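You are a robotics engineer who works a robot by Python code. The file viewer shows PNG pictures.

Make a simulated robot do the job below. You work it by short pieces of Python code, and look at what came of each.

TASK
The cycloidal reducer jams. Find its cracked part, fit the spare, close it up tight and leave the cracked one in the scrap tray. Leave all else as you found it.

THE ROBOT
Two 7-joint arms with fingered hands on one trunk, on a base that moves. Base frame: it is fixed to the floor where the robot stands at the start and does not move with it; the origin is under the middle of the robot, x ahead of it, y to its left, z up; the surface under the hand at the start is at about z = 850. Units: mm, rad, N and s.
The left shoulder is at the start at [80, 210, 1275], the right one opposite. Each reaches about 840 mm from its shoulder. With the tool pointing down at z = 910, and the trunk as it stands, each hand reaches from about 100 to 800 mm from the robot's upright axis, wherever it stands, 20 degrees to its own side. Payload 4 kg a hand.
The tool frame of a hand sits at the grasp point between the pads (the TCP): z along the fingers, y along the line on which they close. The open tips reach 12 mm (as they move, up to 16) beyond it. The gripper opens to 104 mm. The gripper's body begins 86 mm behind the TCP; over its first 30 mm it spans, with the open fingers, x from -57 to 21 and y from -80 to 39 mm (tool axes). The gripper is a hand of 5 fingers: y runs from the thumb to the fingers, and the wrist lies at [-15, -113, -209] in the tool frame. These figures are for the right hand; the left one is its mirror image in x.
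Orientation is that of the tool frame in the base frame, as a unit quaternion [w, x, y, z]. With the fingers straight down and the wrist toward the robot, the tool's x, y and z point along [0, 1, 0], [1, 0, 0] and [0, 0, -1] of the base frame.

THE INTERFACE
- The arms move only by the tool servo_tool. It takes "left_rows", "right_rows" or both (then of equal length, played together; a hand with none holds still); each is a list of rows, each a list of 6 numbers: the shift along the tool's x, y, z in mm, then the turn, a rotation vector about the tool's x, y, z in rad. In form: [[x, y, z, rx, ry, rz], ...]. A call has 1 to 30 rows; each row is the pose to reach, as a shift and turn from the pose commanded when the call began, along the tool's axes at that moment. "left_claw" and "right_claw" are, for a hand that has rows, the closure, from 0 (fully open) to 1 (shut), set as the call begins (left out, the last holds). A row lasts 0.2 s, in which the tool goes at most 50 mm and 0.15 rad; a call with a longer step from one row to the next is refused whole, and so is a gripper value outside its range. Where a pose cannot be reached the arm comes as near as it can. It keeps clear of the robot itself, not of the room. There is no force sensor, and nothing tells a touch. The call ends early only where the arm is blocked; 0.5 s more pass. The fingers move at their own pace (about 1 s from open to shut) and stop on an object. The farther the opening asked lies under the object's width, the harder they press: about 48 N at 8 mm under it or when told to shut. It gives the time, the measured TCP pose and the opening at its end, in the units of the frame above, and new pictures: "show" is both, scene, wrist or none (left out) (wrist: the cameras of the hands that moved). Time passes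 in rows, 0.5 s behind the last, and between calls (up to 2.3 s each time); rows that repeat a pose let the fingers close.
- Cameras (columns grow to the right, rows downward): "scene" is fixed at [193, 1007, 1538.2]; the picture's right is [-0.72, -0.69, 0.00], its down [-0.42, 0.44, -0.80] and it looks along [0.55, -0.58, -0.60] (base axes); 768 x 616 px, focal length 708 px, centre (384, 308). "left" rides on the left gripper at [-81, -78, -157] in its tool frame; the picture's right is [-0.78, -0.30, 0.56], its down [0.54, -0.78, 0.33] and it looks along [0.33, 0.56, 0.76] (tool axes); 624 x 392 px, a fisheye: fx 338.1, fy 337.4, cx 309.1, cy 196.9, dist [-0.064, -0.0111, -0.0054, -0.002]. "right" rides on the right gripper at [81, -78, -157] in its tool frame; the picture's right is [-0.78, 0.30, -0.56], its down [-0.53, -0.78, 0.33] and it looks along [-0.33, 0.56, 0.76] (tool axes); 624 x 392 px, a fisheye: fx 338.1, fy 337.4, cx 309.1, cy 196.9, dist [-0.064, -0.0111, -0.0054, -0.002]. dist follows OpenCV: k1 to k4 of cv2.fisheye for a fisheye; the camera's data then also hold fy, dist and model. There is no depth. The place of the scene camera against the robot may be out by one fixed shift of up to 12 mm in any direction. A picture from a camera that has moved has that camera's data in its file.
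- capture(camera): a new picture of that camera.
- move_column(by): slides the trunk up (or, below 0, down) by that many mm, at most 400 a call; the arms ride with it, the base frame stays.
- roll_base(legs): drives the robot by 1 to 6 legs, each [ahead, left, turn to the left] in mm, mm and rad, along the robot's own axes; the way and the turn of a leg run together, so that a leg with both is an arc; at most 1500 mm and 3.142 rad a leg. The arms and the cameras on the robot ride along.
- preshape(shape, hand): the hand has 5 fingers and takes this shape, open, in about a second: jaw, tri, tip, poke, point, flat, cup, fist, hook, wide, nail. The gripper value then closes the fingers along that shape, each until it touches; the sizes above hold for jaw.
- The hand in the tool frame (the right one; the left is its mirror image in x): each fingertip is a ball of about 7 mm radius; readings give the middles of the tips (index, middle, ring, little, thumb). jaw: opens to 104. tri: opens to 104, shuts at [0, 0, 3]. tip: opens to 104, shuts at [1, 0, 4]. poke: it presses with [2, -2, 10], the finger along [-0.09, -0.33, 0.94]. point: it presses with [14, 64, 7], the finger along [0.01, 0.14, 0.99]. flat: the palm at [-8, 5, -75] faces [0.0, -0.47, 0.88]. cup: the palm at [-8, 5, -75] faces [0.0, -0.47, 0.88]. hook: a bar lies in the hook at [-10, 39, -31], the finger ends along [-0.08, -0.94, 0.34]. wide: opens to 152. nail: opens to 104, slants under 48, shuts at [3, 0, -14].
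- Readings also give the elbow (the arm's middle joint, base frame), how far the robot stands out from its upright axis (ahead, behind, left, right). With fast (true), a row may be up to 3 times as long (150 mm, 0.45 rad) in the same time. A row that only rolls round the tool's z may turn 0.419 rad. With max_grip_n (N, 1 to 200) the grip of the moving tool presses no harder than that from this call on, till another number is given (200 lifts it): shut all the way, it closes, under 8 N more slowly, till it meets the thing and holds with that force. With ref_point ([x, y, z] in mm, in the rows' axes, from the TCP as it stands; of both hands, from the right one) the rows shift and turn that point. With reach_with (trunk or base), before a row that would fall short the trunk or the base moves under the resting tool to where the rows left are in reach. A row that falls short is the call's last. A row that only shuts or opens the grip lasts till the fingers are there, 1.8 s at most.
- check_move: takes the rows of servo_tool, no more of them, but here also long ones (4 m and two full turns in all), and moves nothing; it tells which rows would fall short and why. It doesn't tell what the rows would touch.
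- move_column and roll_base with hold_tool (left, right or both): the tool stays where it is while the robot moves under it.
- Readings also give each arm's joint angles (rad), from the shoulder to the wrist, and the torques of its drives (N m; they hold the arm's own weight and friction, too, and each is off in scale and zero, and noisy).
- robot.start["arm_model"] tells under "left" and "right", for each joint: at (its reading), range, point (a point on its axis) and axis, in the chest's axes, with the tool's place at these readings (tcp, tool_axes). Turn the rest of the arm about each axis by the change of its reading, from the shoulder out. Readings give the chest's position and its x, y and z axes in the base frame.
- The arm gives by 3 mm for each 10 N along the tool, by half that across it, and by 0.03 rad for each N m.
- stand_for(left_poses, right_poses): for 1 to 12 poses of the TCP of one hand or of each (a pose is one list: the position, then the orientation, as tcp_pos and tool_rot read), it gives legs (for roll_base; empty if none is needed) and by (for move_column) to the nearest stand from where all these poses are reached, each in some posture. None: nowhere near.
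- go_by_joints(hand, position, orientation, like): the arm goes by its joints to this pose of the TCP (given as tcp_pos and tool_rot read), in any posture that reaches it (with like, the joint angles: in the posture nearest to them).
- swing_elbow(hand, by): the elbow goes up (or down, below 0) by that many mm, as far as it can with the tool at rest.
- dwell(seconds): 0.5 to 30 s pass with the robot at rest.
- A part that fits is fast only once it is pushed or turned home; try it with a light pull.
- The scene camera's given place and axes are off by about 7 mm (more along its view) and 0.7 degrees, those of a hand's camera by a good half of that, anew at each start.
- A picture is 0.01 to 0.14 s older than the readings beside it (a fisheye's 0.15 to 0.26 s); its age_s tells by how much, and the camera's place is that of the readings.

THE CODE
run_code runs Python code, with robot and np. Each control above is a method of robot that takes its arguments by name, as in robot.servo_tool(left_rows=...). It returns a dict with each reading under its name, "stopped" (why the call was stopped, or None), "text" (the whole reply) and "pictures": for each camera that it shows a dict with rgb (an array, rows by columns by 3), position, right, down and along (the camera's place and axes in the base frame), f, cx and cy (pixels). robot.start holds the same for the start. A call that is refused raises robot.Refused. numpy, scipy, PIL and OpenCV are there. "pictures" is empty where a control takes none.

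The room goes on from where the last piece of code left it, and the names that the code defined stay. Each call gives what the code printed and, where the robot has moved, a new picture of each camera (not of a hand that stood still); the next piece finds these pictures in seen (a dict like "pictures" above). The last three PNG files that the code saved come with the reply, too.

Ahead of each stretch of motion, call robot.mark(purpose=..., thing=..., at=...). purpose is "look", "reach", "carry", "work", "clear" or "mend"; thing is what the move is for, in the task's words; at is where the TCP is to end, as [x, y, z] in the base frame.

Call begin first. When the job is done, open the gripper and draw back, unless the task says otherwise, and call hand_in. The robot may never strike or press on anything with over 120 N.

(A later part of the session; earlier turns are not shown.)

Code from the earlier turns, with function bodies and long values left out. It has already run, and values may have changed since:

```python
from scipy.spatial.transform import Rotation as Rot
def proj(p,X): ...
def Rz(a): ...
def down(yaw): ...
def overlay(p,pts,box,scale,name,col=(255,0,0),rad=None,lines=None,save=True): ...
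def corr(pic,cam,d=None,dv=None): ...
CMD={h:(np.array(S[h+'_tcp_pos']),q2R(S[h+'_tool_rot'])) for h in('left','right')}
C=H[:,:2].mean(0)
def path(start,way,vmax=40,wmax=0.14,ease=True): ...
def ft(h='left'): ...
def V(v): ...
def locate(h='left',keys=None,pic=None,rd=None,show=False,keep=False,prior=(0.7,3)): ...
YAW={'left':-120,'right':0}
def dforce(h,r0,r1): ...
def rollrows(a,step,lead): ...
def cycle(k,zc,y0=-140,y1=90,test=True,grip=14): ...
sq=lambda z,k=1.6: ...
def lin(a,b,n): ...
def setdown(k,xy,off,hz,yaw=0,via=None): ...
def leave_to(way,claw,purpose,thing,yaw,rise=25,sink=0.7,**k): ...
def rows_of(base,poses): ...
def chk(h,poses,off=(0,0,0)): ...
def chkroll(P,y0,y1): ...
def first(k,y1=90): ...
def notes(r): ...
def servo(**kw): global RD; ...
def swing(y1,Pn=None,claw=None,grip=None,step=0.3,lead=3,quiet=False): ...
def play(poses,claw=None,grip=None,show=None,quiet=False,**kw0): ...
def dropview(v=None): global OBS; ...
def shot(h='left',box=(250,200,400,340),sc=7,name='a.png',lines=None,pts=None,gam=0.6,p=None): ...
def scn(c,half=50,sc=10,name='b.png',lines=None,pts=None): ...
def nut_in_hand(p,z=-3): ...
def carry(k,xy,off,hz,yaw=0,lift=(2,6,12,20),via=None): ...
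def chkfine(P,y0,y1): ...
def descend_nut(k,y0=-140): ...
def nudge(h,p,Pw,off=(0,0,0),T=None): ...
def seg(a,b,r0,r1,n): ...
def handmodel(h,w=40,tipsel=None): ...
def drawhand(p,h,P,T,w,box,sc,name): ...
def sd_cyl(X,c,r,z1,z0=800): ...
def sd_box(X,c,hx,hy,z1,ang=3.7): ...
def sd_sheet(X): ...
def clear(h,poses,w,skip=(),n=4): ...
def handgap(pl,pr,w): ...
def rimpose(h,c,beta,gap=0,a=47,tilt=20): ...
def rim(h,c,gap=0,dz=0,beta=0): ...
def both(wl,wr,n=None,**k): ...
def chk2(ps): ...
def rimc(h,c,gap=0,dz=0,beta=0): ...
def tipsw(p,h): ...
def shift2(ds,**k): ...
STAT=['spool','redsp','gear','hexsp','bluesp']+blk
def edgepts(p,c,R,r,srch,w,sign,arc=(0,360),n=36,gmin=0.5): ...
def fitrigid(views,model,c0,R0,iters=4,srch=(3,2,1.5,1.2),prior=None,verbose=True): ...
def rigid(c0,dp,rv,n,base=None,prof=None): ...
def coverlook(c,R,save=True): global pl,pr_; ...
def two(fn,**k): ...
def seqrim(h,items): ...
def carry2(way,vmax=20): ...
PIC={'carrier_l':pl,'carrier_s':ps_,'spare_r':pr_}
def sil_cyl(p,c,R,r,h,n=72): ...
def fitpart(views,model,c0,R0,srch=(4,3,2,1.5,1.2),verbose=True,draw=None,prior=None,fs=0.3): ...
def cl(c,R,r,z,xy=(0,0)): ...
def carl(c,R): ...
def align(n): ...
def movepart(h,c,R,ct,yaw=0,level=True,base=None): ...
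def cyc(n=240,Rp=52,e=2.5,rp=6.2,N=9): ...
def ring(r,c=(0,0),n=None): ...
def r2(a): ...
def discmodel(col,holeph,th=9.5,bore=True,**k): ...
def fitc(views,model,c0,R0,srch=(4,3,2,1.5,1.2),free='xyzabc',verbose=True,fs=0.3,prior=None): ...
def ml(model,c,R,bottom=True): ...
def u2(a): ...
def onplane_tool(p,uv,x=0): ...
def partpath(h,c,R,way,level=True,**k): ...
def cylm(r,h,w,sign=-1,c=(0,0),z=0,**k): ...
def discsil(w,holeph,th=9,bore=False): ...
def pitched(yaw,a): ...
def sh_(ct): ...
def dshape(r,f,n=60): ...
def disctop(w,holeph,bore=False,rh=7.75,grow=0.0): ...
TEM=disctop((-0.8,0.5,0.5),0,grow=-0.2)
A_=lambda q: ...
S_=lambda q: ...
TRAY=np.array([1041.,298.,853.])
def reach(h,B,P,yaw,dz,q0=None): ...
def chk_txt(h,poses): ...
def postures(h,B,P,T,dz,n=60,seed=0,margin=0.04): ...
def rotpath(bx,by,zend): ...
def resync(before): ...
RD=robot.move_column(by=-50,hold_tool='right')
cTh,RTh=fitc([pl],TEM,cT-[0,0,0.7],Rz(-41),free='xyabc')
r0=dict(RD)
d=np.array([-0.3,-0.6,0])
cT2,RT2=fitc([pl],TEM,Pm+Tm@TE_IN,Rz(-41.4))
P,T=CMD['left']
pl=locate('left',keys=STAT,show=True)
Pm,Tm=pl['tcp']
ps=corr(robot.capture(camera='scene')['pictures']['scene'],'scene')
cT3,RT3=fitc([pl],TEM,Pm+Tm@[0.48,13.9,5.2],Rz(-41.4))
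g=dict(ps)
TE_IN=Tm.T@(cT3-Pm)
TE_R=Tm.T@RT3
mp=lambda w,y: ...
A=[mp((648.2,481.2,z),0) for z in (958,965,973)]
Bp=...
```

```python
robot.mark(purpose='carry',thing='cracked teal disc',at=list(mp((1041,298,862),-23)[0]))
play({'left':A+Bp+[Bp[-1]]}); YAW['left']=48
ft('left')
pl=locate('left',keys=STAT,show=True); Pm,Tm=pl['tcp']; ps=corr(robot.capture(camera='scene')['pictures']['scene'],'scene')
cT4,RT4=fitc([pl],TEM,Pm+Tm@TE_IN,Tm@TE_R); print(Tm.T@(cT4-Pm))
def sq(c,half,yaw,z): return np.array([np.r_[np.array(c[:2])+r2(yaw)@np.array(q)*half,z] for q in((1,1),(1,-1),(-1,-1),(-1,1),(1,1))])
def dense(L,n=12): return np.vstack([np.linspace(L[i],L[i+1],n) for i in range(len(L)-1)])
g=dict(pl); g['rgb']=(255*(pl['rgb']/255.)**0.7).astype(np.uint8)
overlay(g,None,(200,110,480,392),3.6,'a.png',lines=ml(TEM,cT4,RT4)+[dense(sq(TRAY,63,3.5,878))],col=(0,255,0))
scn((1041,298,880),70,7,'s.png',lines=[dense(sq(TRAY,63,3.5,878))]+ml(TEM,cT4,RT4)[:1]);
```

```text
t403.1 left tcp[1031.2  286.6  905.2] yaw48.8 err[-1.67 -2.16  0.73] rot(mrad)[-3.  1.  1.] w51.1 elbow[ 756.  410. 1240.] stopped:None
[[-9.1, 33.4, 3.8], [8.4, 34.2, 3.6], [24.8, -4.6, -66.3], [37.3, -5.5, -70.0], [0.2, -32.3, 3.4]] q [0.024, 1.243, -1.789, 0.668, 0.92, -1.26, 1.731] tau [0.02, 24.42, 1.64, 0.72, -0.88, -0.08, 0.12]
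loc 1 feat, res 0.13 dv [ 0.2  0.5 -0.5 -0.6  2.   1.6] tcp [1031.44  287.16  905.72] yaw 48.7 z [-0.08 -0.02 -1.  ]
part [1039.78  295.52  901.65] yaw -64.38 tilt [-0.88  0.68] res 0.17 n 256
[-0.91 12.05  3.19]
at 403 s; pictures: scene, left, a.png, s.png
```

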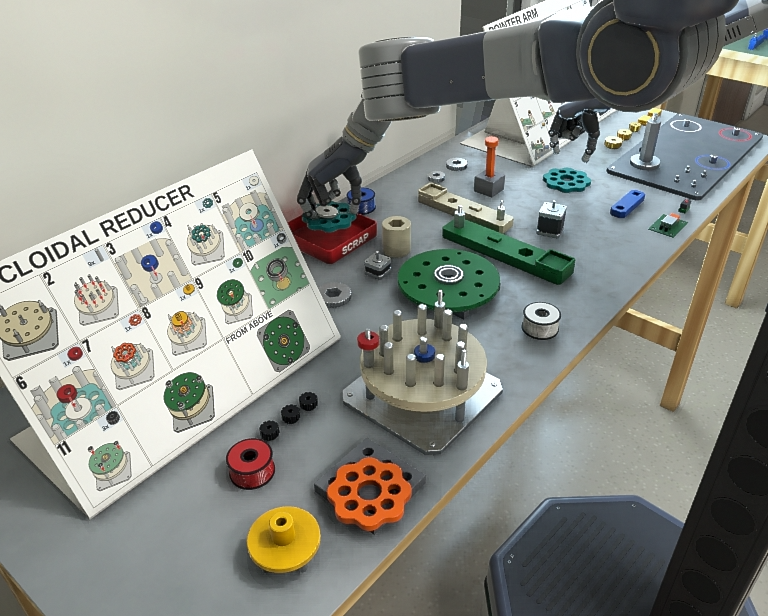

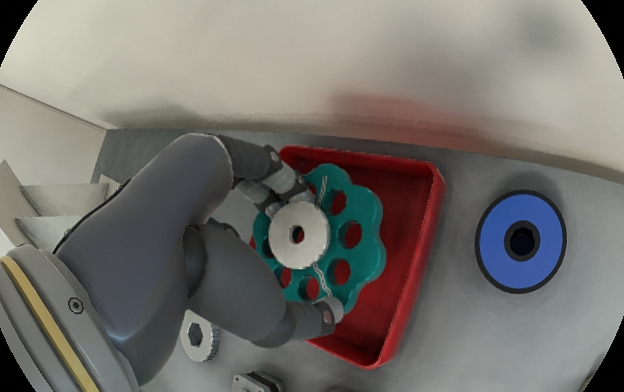

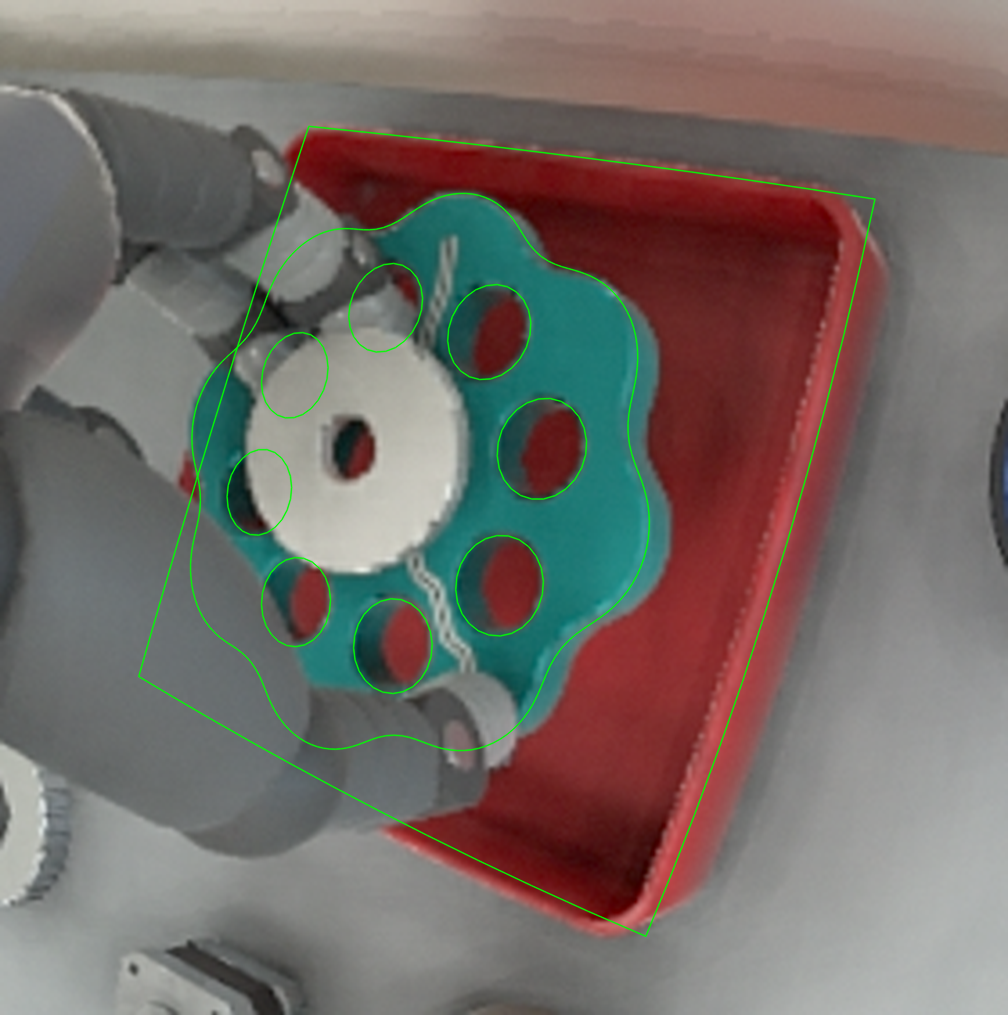

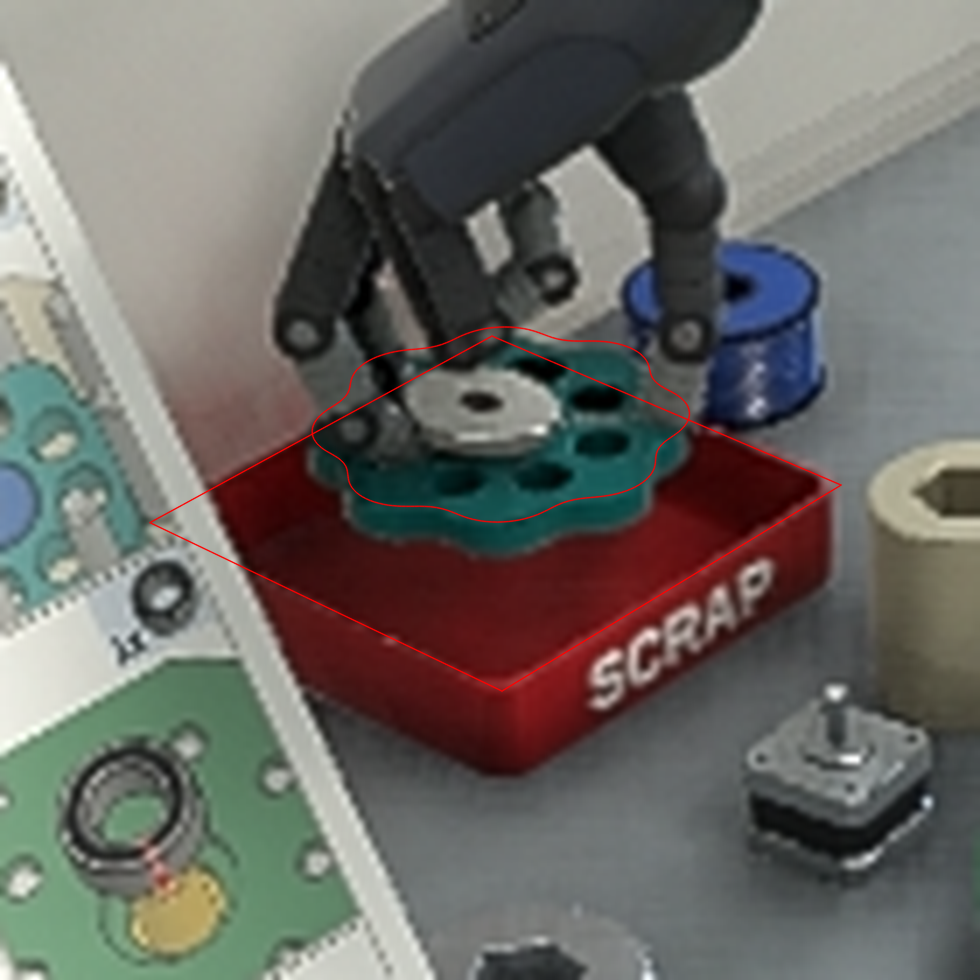

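```python
PIC['empty_s']=ps
P,T=CMD['left']; d=np.array([1.5,2.5,0])
play({'left':[(P+d+[0,0,-z],T) for z in (8,20,29,34,37,38.5,38.5)]})
ft('left')
pl=locate('left',keys=STAT,show=True); Pm,Tm=pl['tcp']; ps=corr(robot.capture(camera='scene')['pictures']['scene'],'scene')
cT5,RT5=fitc([pl],TEM,Pm+Tm@TE_IN,Tm@TE_R); print(Tm.T@(cT5-Pm)); fitc([pl,ps],TEM,cT5,RT5)
g=dict(pl); g['rgb']=(255*(pl['rgb']/255.)**0.7).astype(np.uint8)
overlay(g,None,(200,110,480,392),3.6,'a.png')
scn((1041,298,870),60,8,'s.png'); scn((C[0],C[1],930),50,9,'b.png');
```

```text
t404.6 left tcp[1034.2  288.1  869. ] yaw48.8 err[-0.17 -3.16  3.03] rot(mrad)[-3.  1.  1.] w51.1 elbow[ 750.  390. 1215.] stopped:None
[[-9.1, 33.4, 3.8], [8.4, 34.2, 3.6], [24.8, -4.6, -66.3], [37.3, -5.5, -70.0], [0.0, -32.5, 3.0]] q [-0.042, 1.168, -1.773, 0.52, 0.902, -1.173, 1.707] tau [-0.38, 21.62, 1.18, 0.04, -0.65, -0.06, -0.04]
no features
part [1042.5   297.74  863.44] yaw -64.29 tilt [-0.39 -0.29] res 0.14 n 262
[-0.12 13.08  4.64]
part [1042.48  297.73  863.41] yaw -64.28 tilt [-0.53  0.  ] res 0.12 n 393
at 405 s; pictures: scene, left, a.png, s.png, b.png
```

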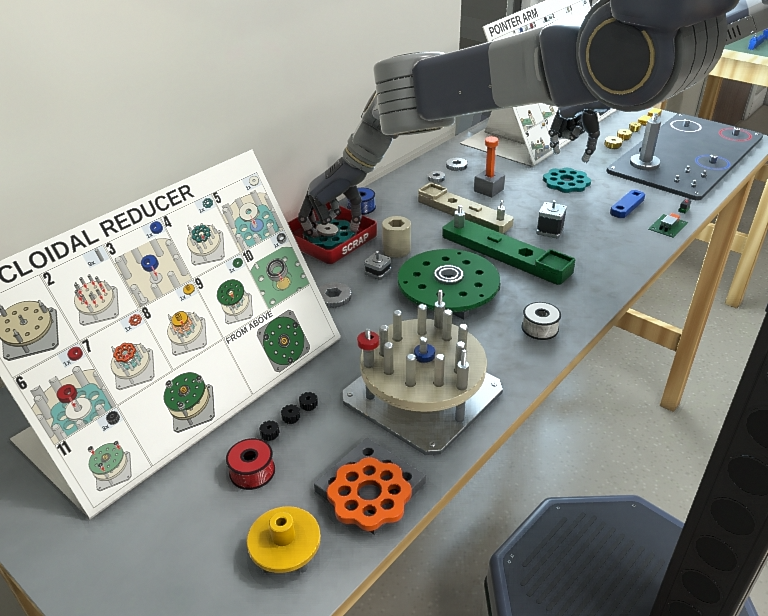

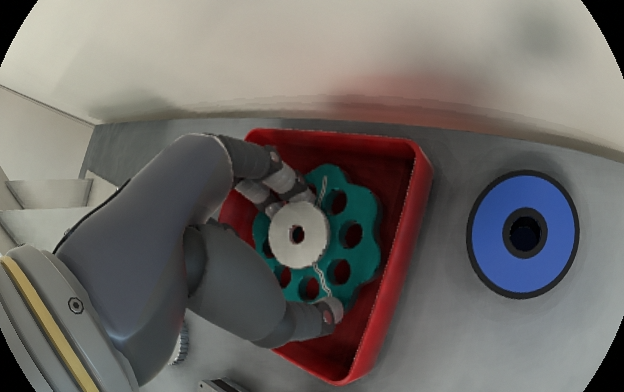

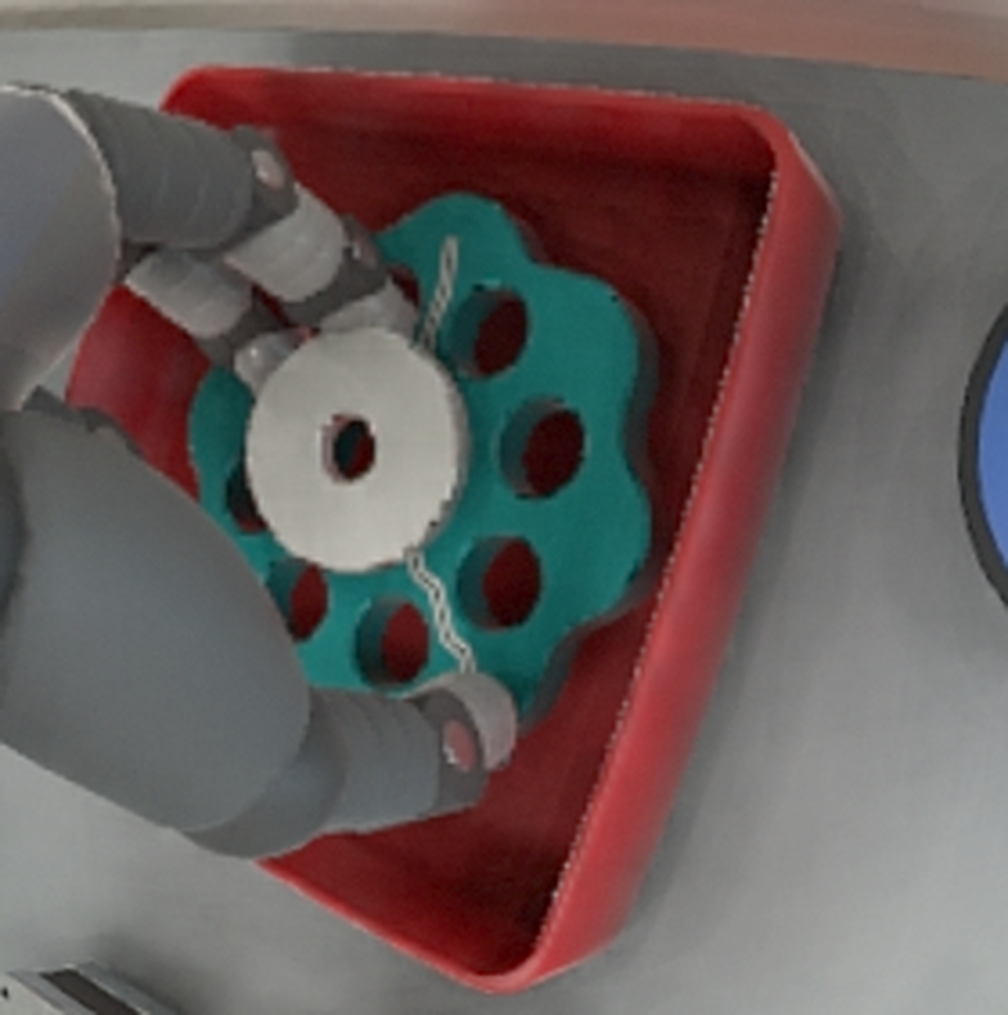

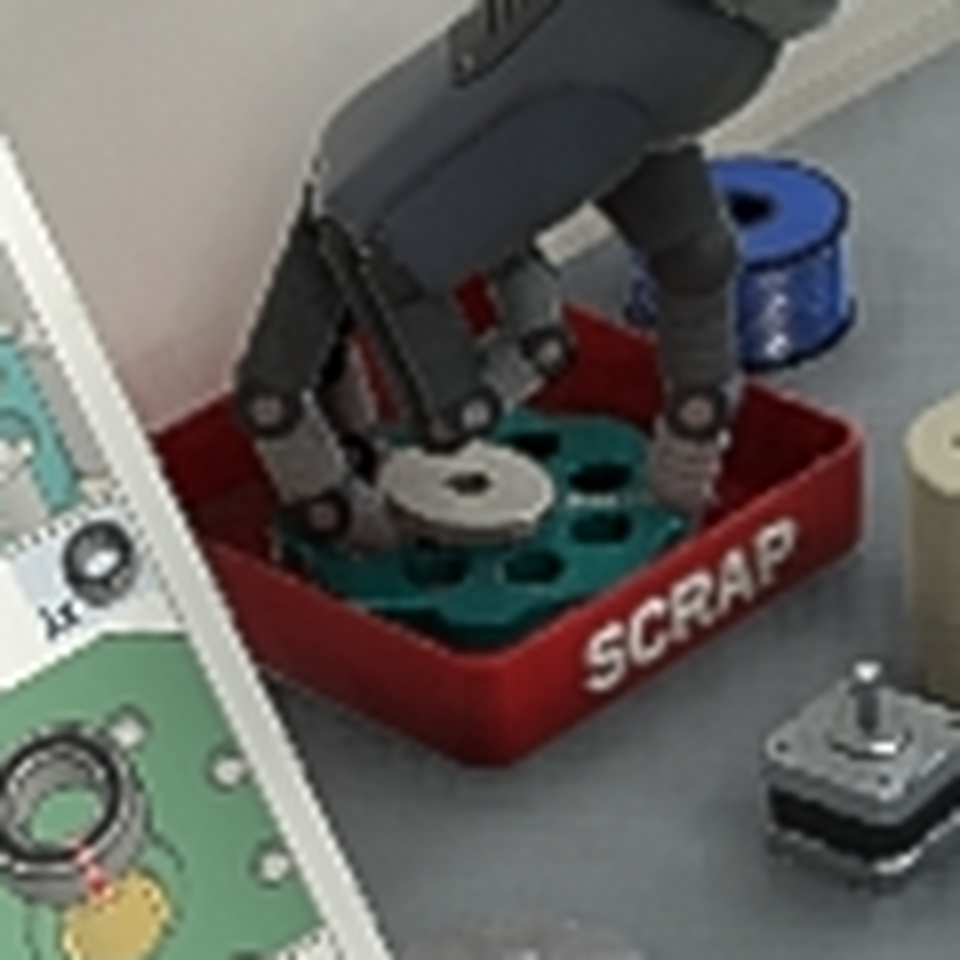

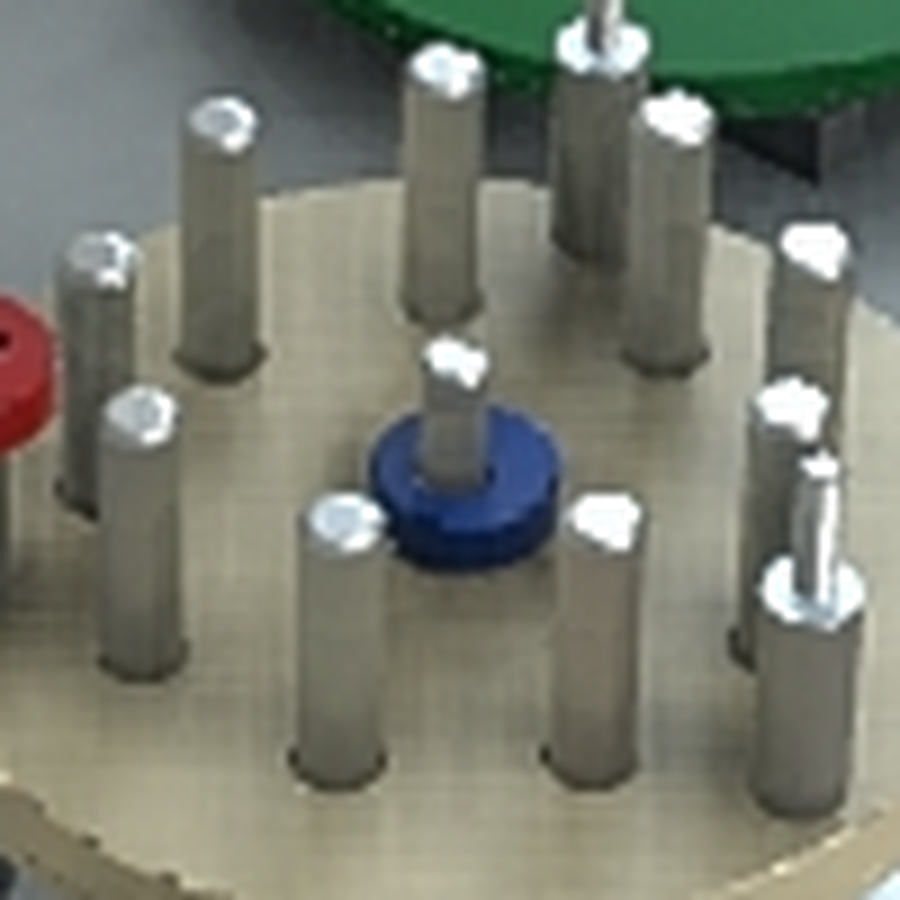

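```python
P,T=CMD['left']; Po=P+T@[0,-3.0,0]+[0,0,1.2]
robot.mark(purpose='clear',thing='cracked teal disc',at=list(Po+[0,0,30]))
play({'left':[(P+T@[0,-1,0]+[0,0,0.8],T),(Po,T),(Po+[0,0,0.3],T),(Po+[0,0,0.5],T),(Po+[0,0,5],T),(Po+[0,0,14],T),(np.r_[1044.0,302.0,902],down(48.5))]},claw=0.36,grip=8)
robot.mark(purpose='reach',thing='white spacer',at=[1044,299,872])
RD=robot.preshape(shape='nail',hand='left')
ft('left'); print(RD['left_width'])
pl=locate('left',keys=STAT,show=True); Pm,Tm=pl['tcp']; ps=corr(robot.capture(camera='scene')['pictures']['scene'],'scene')
cT6,RT6=fitc([pl,ps],TEM,cT5,RT5,free='xyzc')
SPT=[cylm(19.8,0,(0.6,0.2,0.2),gmin=1.5)]
cS,RS=fitc([pl,ps],SPT,cT6+[1,1,6],np.eye(3),free='xyz')
g=dict(pl); g['rgb']=(255*(pl['rgb']/255.)**0.7).astype(np.uint8)
overlay(g,None,(200,110,480,392),3.6,'a.png',lines=ml(SPT,cS,RS)+ml(TEM,cT6,RT6),col=(0,255,0))
scn((1041,298,870),60,8,'s.png');
```

```text
t406.5 left tcp[1043.7  299.7  903.9] yaw48.6 err[-0.3 -2.3  1.9] rot(mrad)[-5.  4.  2.] w66.8 elbow[ 756.  415. 1236.] stopped:None
[[0.4, 57.4, 2.6], [8.5, -3.4, -44.7], [25.5, -7.5, -55.3], [36.9, -8.1, -61.2], [1.1, -59.2, 2.4]] q [0.049, 1.237, -1.84, 0.696, 0.859, -1.213, 1.813] tau [-0.13, 23.59, 1.81, 0.11, -0.83, -0.11, 0.03]
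98.5
loc 1 feat, res 0.1 dv [-0.2  0.6  0.  -0.4 -0.2  1.8] tcp [1042.5   298.83  903.77] yaw 48.5 z [-0.   -0.01 -1.  ]
part [1040.88  300.54  863.47] yaw -64.64 tilt [-0.39 -0.29] res 0.08 n 663
part [1043.14  304.9   868.59] yaw 0.00 tilt [0. 0.] res 0.12 n 121
at 407 s; pictures: scene, left, a.png, s.png
```

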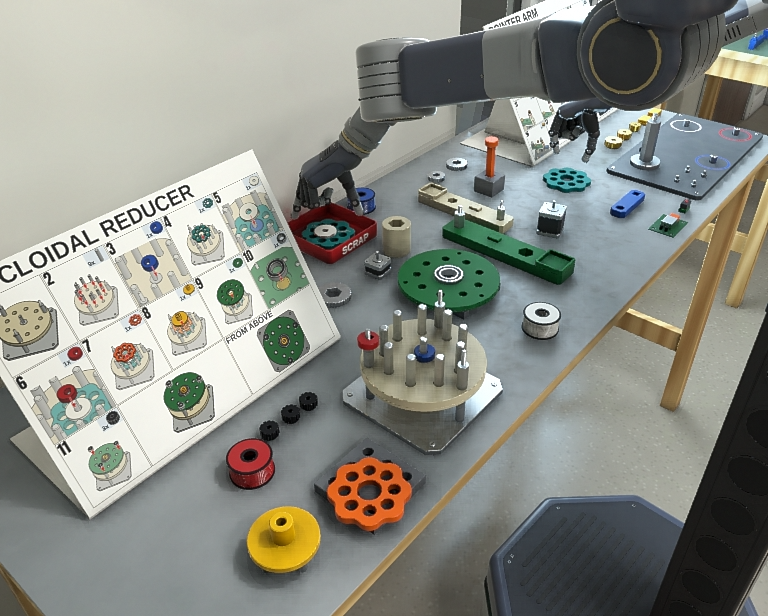

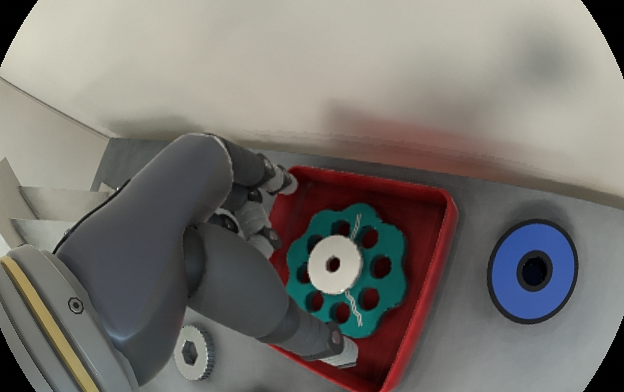

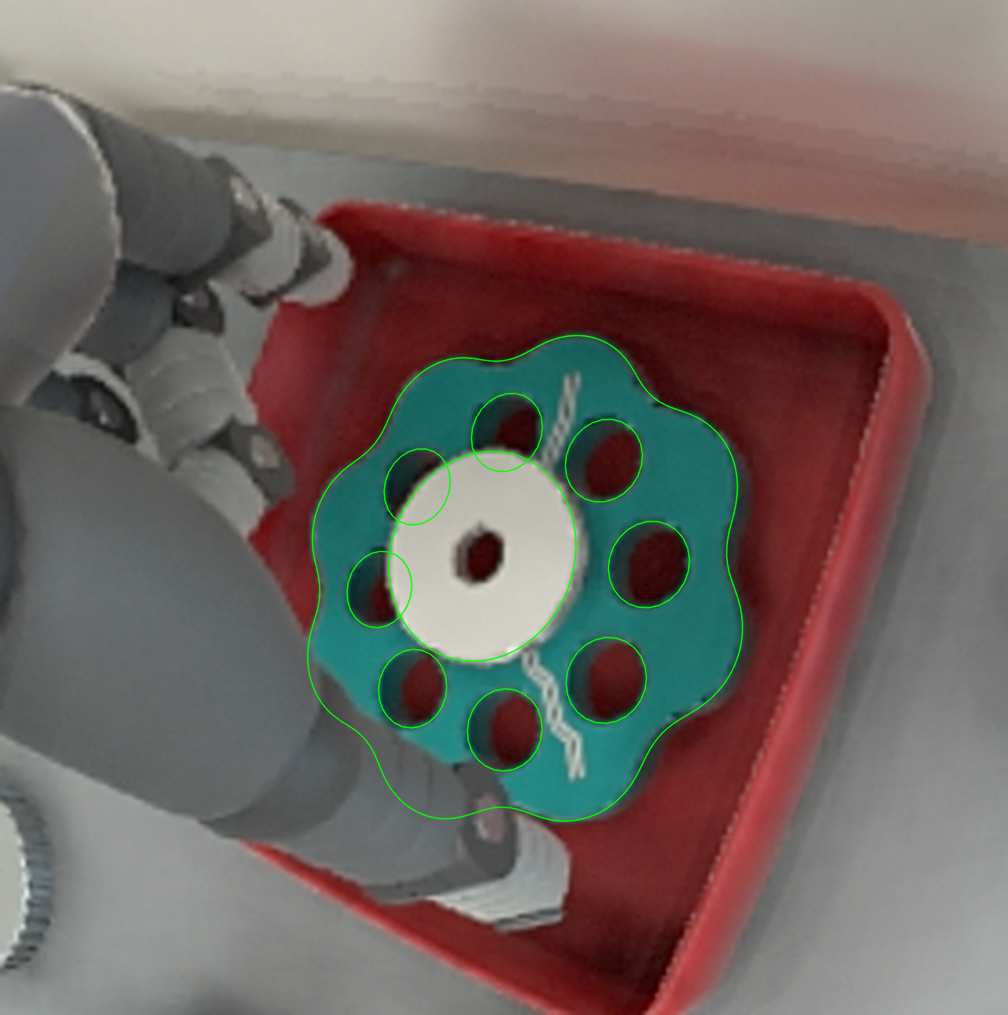

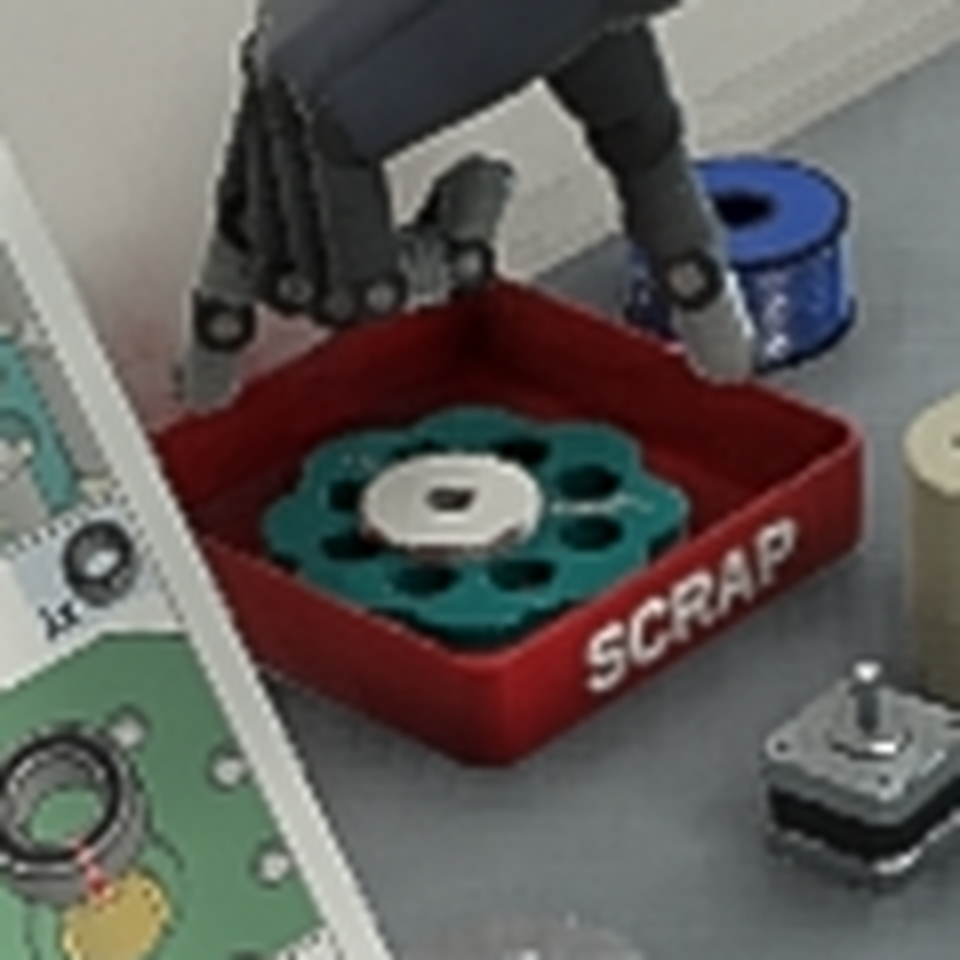

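```python
tg=nudge('left',pl,np.r_[cS[:2],884],off=(0.5,0,0),T=down(49))
play({'left':lin(CMD['left'],tg,3)+[tg,tg]},claw=0.54)
ft('left'); print(RD['left_width'])
pl=locate('left',keys=STAT,show=True); Pm,Tm=pl['tcp']; ps=corr(robot.capture(camera='scene')['pictures']['scene'],'scene')
cS,RS=fitc([pl],SPT,cS,np.eye(3),free='xy'); print('spacer in tool',Tm.T@(cS-Pm))
t=np.array(RD['left_fingertips']); W=Pm+t@Tm.T
g=dict(pl); g['rgb']=(255*(pl['rgb']/255.)**0.7).astype(np.uint8)
overlay(g,[W[0],W[4]],(220,140,440,360),4.5,'a.png',rad=7,col=(0,255,0))
g=dict(ps); g['rgb']=(255*(ps['rgb']/255.)**0.6).astype(np.uint8); u,v=proj(ps,Pm)[0].astype(int)
overlay(g,[W[0],W[4]],(u-40,v-45,u+40,v+30),12,'s.png',rad=7);
```

```text
t409.4 left tcp[1044.9  306.5  884.5] yaw49.1 err[-0.12 -1.24  2.27] rot(mrad)[-2.  0.  3.] w48.3 elbow[ 752.  408. 1229.] stopped:None
[[-2.0, 30.4, -13.7], [9.6, -4.2, -46.6], [25.5, -7.5, -55.3], [35.5, -8.0, -60.6], [-1.3, -31.6, -13.9]] q [0.03, 1.196, -1.84, 0.63, 0.838, -1.171, 1.817] tau [0.04, 24.17, 1.57, 0.45, -0.87, -0.14, 0.04]
48.3
loc 1 feat, res 0.12 dv [ 0.  -0.9  0.2  0.2 -0.6 -2.4] tcp [1044.31  305.87  884.3 ] yaw 49.3 z [ 0.  0. -1.]
part [1043.91  305.51  868.59] yaw 0.00 tilt [0. 0.] res 0.24 n 59
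spacer in tool [ 0.09 -0.6  15.71]
at 409 s; pictures: scene, left, a.png, s.png
```

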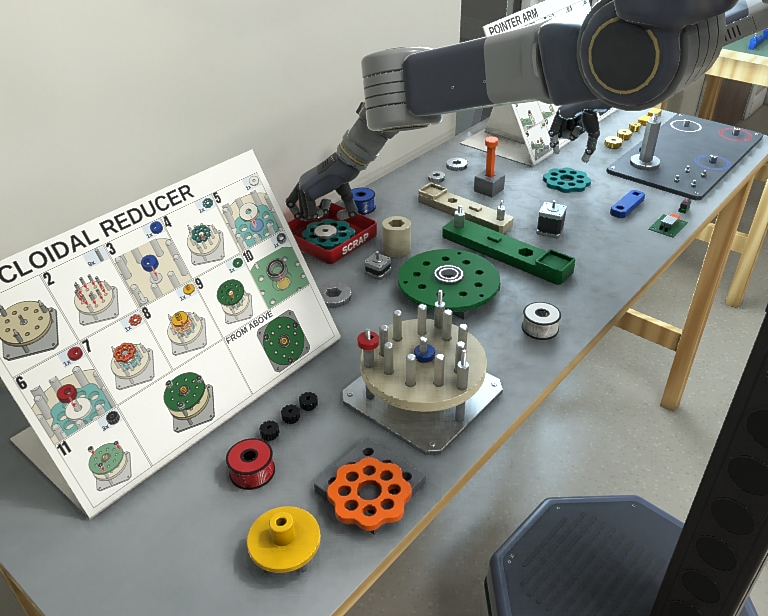

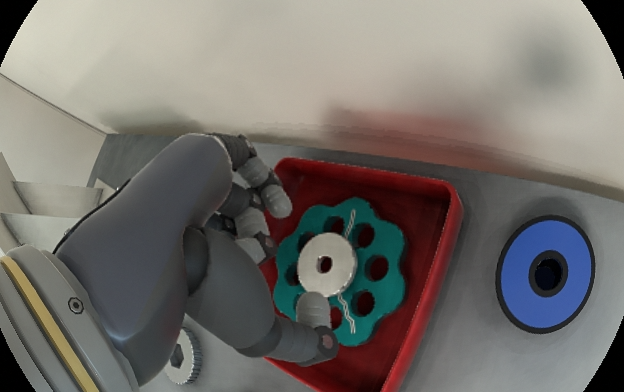

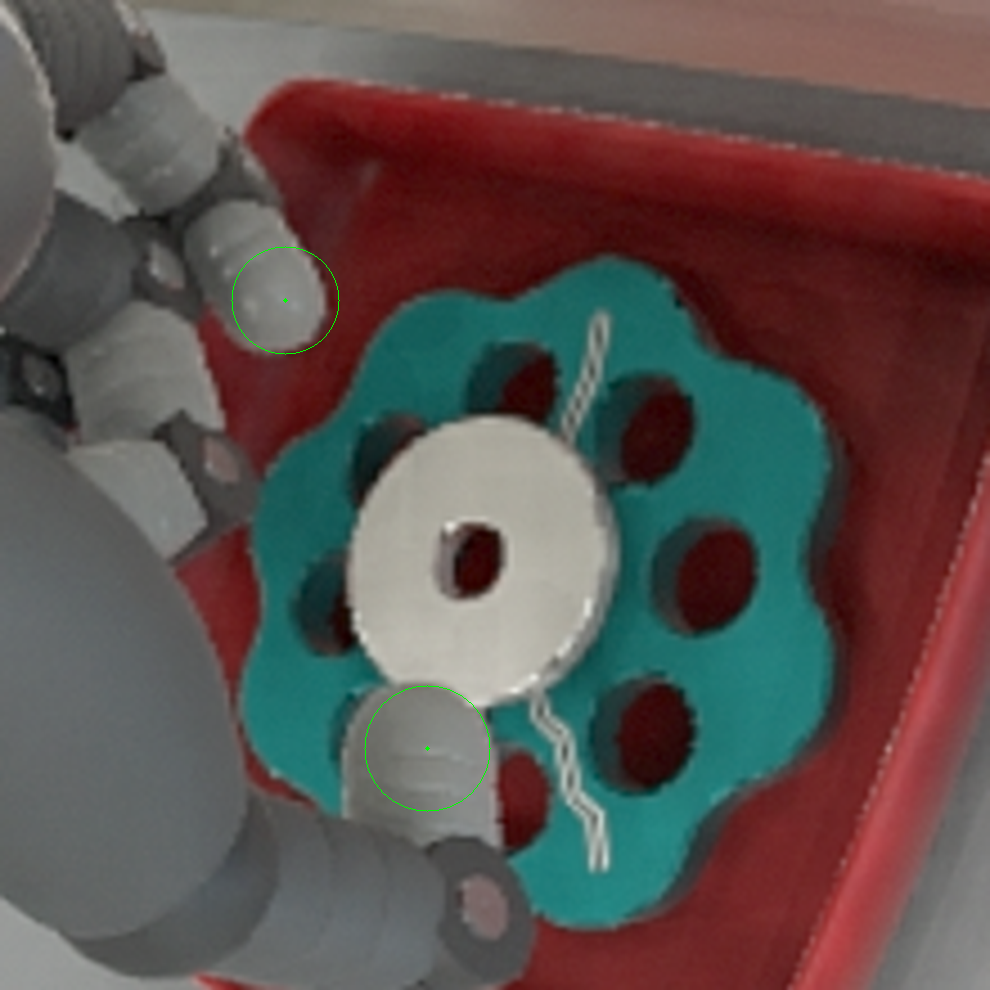

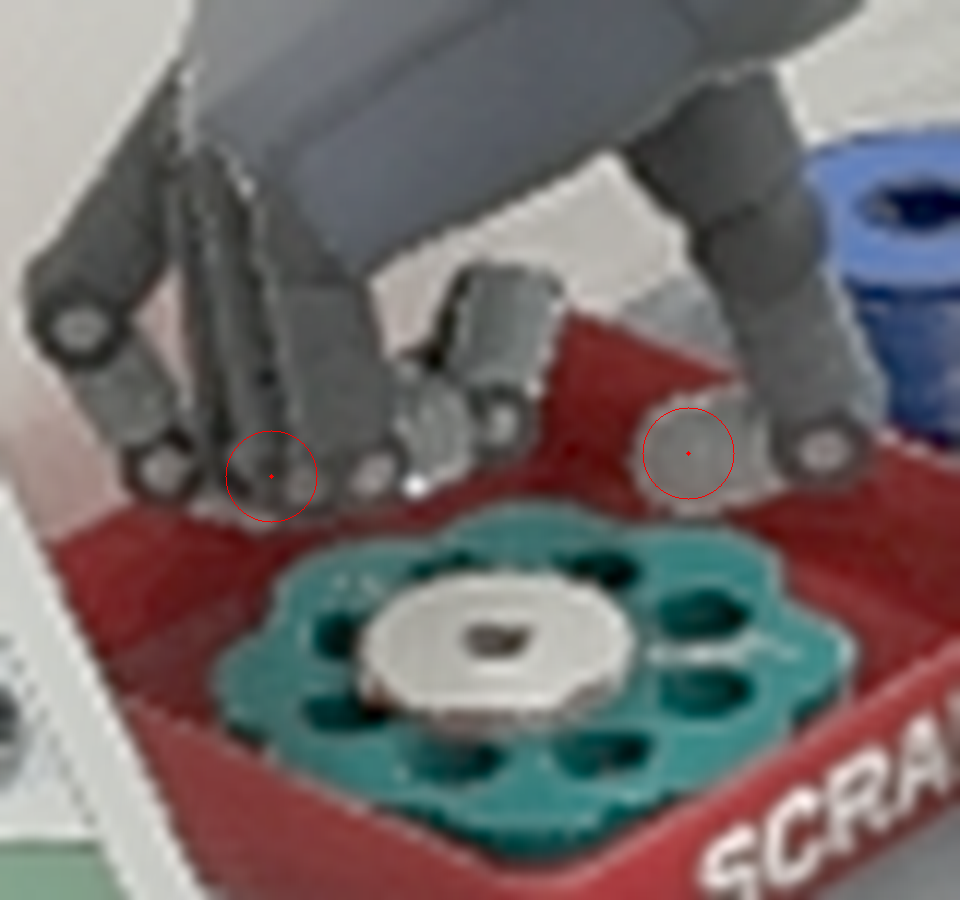

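```python
P,T=CMD['left']
play({'left':[(P+[0,0,8],T)]},quiet=True)
RD=robot.preshape(shape='tip',hand='left')
Tg=pitched(49,1.2)
tg=nudge('left',pl,np.r_[cS[:2],879.5],off=(0.1,-0.3,0),T=Tg,) 
tg=(tg[0]-[0,0,8],tg[1])
P,T=CMD['left']
play({'left':[(P,T),(np.r_[tg[0][:2],P[2]-2],tg[1]),(tg[0]+[0,0,4],tg[1]),tg,tg]},claw=0.577)
ft('left'); print(RD['left_width'])
pl=locate('left',keys=STAT,show=True); Pm,Tm=pl['tcp']; ps=corr(robot.capture(camera='scene')['pictures']['scene'],'scene')
cS,RS=fitc([pl],SPT,cS,np.eye(3),free='xy'); print('spacer in tool',Tm.T@(cS-Pm))
t=np.array(RD['left_fingertips']); W=Pm+t@Tm.T
g=dict(pl); g['rgb']=(255*(pl['rgb']/255.)**0.7).astype(np.uint8)
overlay(g,[W[0],W[4]],(240,170,420,350),5.5,'a.png',rad=7,col=(0,255,0),lines=ml(SPT,cS,RS))
g=dict(ps); g['rgb']=(255*(ps['rgb']/255.)**0.6).astype(np.uint8); u,v=proj(ps,Pm)[0].astype(int)
overlay(g,[W[0],W[4]],(u-40,v-40,u+40,v+30),12,'s.png',rad=7);
```

```text
t413.4 left tcp[1043.3  306.7  878.3] yaw48.7 err[-1.59 -0.84  0.88] rot(mrad)[ 0.  2. -0.] w44.9 elbow[ 752.  413. 1225.] stopped:None
[[0.5, 29.0, 3.9], [9.6, -4.2, -46.6], [25.5, -7.5, -55.3], [37.2, -7.7, -60.5], [-0.3, -30.2, 3.8]] q [0.031, 1.185, -1.82, 0.609, 0.846, -1.154, 1.78] tau [0.05, 24.05, 1.39, 0.61, -0.91, -0.1, 0.09]
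44.9
loc 1 feat, res 0.16 dv [ 0.5 -0.  -1.1  0.1  3.  -0.1] tcp [1042.89  307.03  879.39] yaw 48.7 z [-0.02 -0.01 -1.  ]
part [1043.2   304.91  868.59] yaw 0.00 tilt [0. 0.] res 0.13 n 60
spacer in tool [-1.7  -1.17 10.82]
at 413 s; pictures: scene, left, a.png, s.png
```

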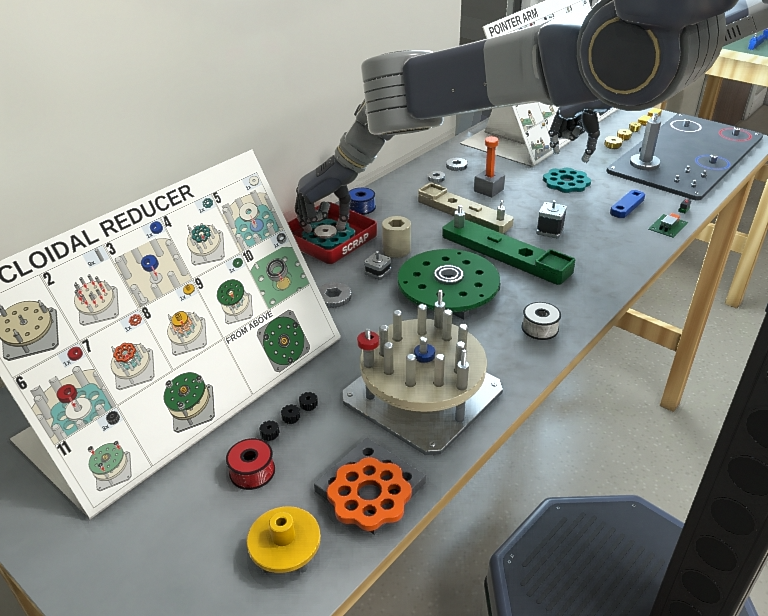

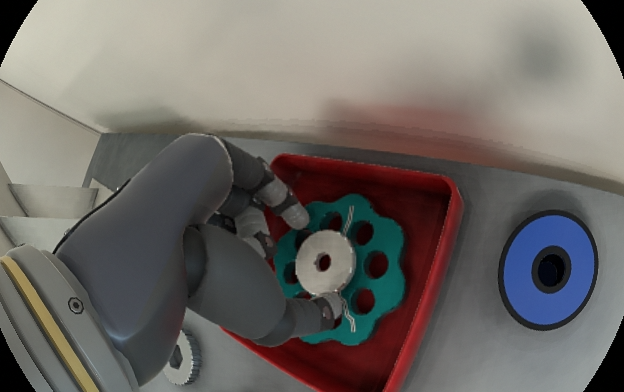

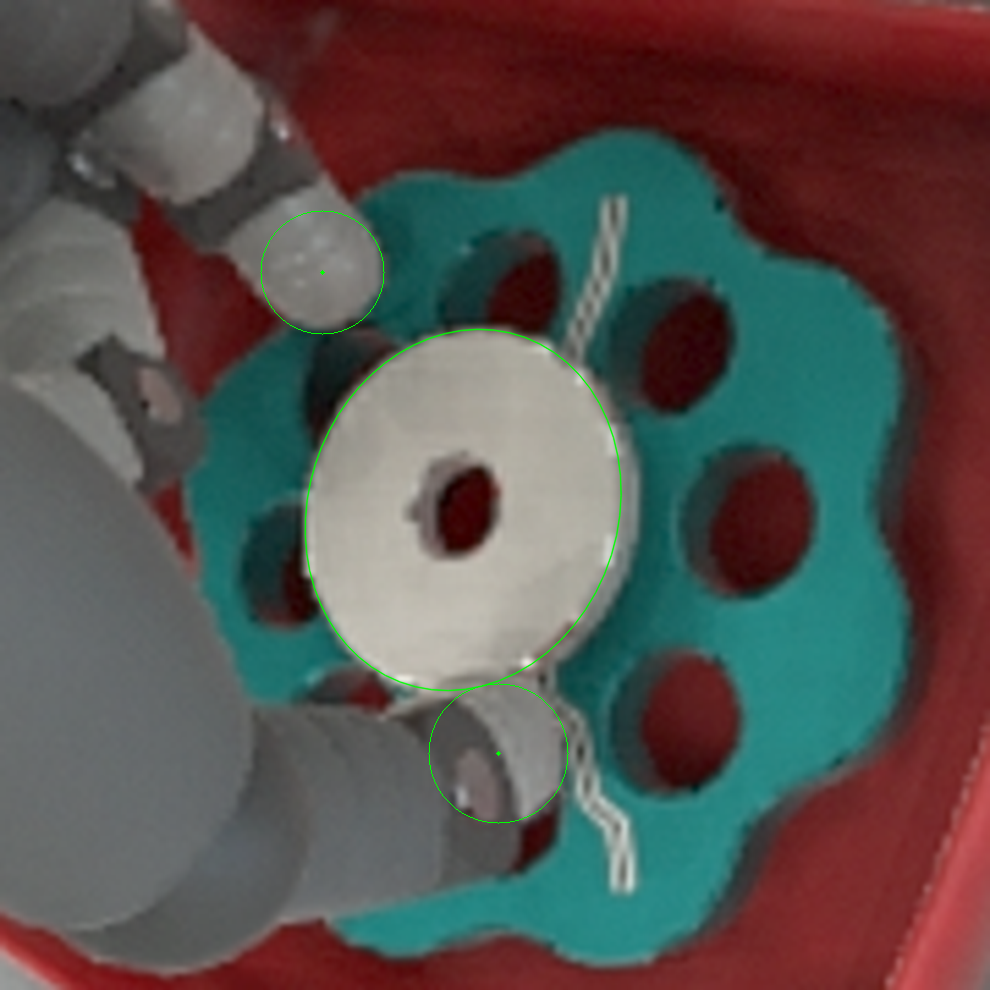

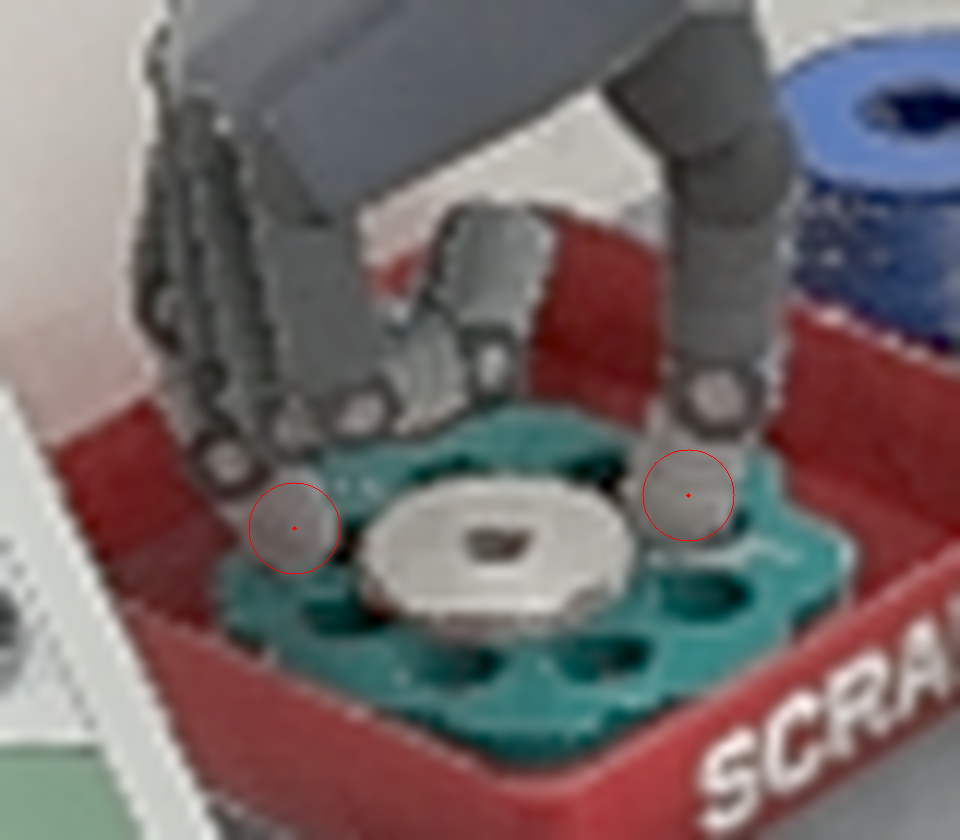

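```python
c_,R_=fitc([pl],TEM,cT6,RT6,free='xyzc'); dlt=cT6-c_; print('pose correction',dlt)
c_,_=fitc([pl],SPT,cS+[0,0,-dlt[2]],np.eye(3),free='xy'); it=Tm.T@(c_-Pm); print(it)
it=0.5*it+0.5*np.array([-1.7,-1.17,10.82]); print(it)
r0=dict(RD); P,T=CMD['left']
Pn=P+Tm@[it[0]-0.1,it[1]+0.6,it[2]-6.6]
play({'left':[(Pn+[0,0,2.5],T),(Pn,T),(Pn,T)]}); print(dforce('left',r0,RD))
pl=locate('left',keys=STAT,show=True); Pm,Tm=pl['tcp']
c_,R_=fitc([pl],TEM,cT6,RT6,free='xyzc'); dlt=cT6-c_; print('pose correction',dlt)
c_,_=fitc([pl],SPT,cS+[0,0,-dlt[2]/2],np.eye(3),free='xy'); print('spacer in tool',Tm.T@(c_-Pm)); ft('left')
```

```text
part [1040.82  301.17  862.25] yaw -64.43 tilt [-0.39 -0.29] res 0.15 n 321
pose correction [ 0.07 -0.63  1.22]
part [1043.17  305.82  867.37] yaw 0.00 tilt [0. 0.] res 0.15 n 62
[-1.09 -0.48 12.02]
[-1.4  -0.83 11.42]
t414.1 left tcp[1044.6  304.2  876.9] yaw48.6 err[-1.18 -2.13  4.31] rot(mrad)[ 3. -1. -1.] w44.6 elbow[ 749.  404. 1221.] stopped:None
[ 1.2   0.36 -6.61]
loc 1 feat, res 0.1 dv [-0.1  0.6 -0.1 -0.2  0.2  1.9] tcp [1045.09  304.62  876.96] yaw 48.5 z [-0.01 -0.01 -1.  ]
part [1041.6   300.32  864.36] yaw -64.67 tilt [-0.39 -0.29] res 0.16 n 295
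pose correction [-0.72  0.22 -0.89]
part [1043.98  304.94  869.04] yaw 0.00 tilt [0. 0.] res 0.17 n 62
spacer in tool [ 1.02 -0.37  7.93]
[[-0.8, 29.3, 2.6], [9.6, -4.2, -46.6], [25.5, -7.5, -55.3], [37.2, -7.7, -60.5], [-0.3, -30.2, 3.8]] q [0.012, 1.176, -1.815, 0.578, 0.846, -1.143, 1.775] tau [-0.36, 20.49, 1.19, 0.02, -0.53, 0.03, 0.04]
at 414 s; pictures: scene, left
```

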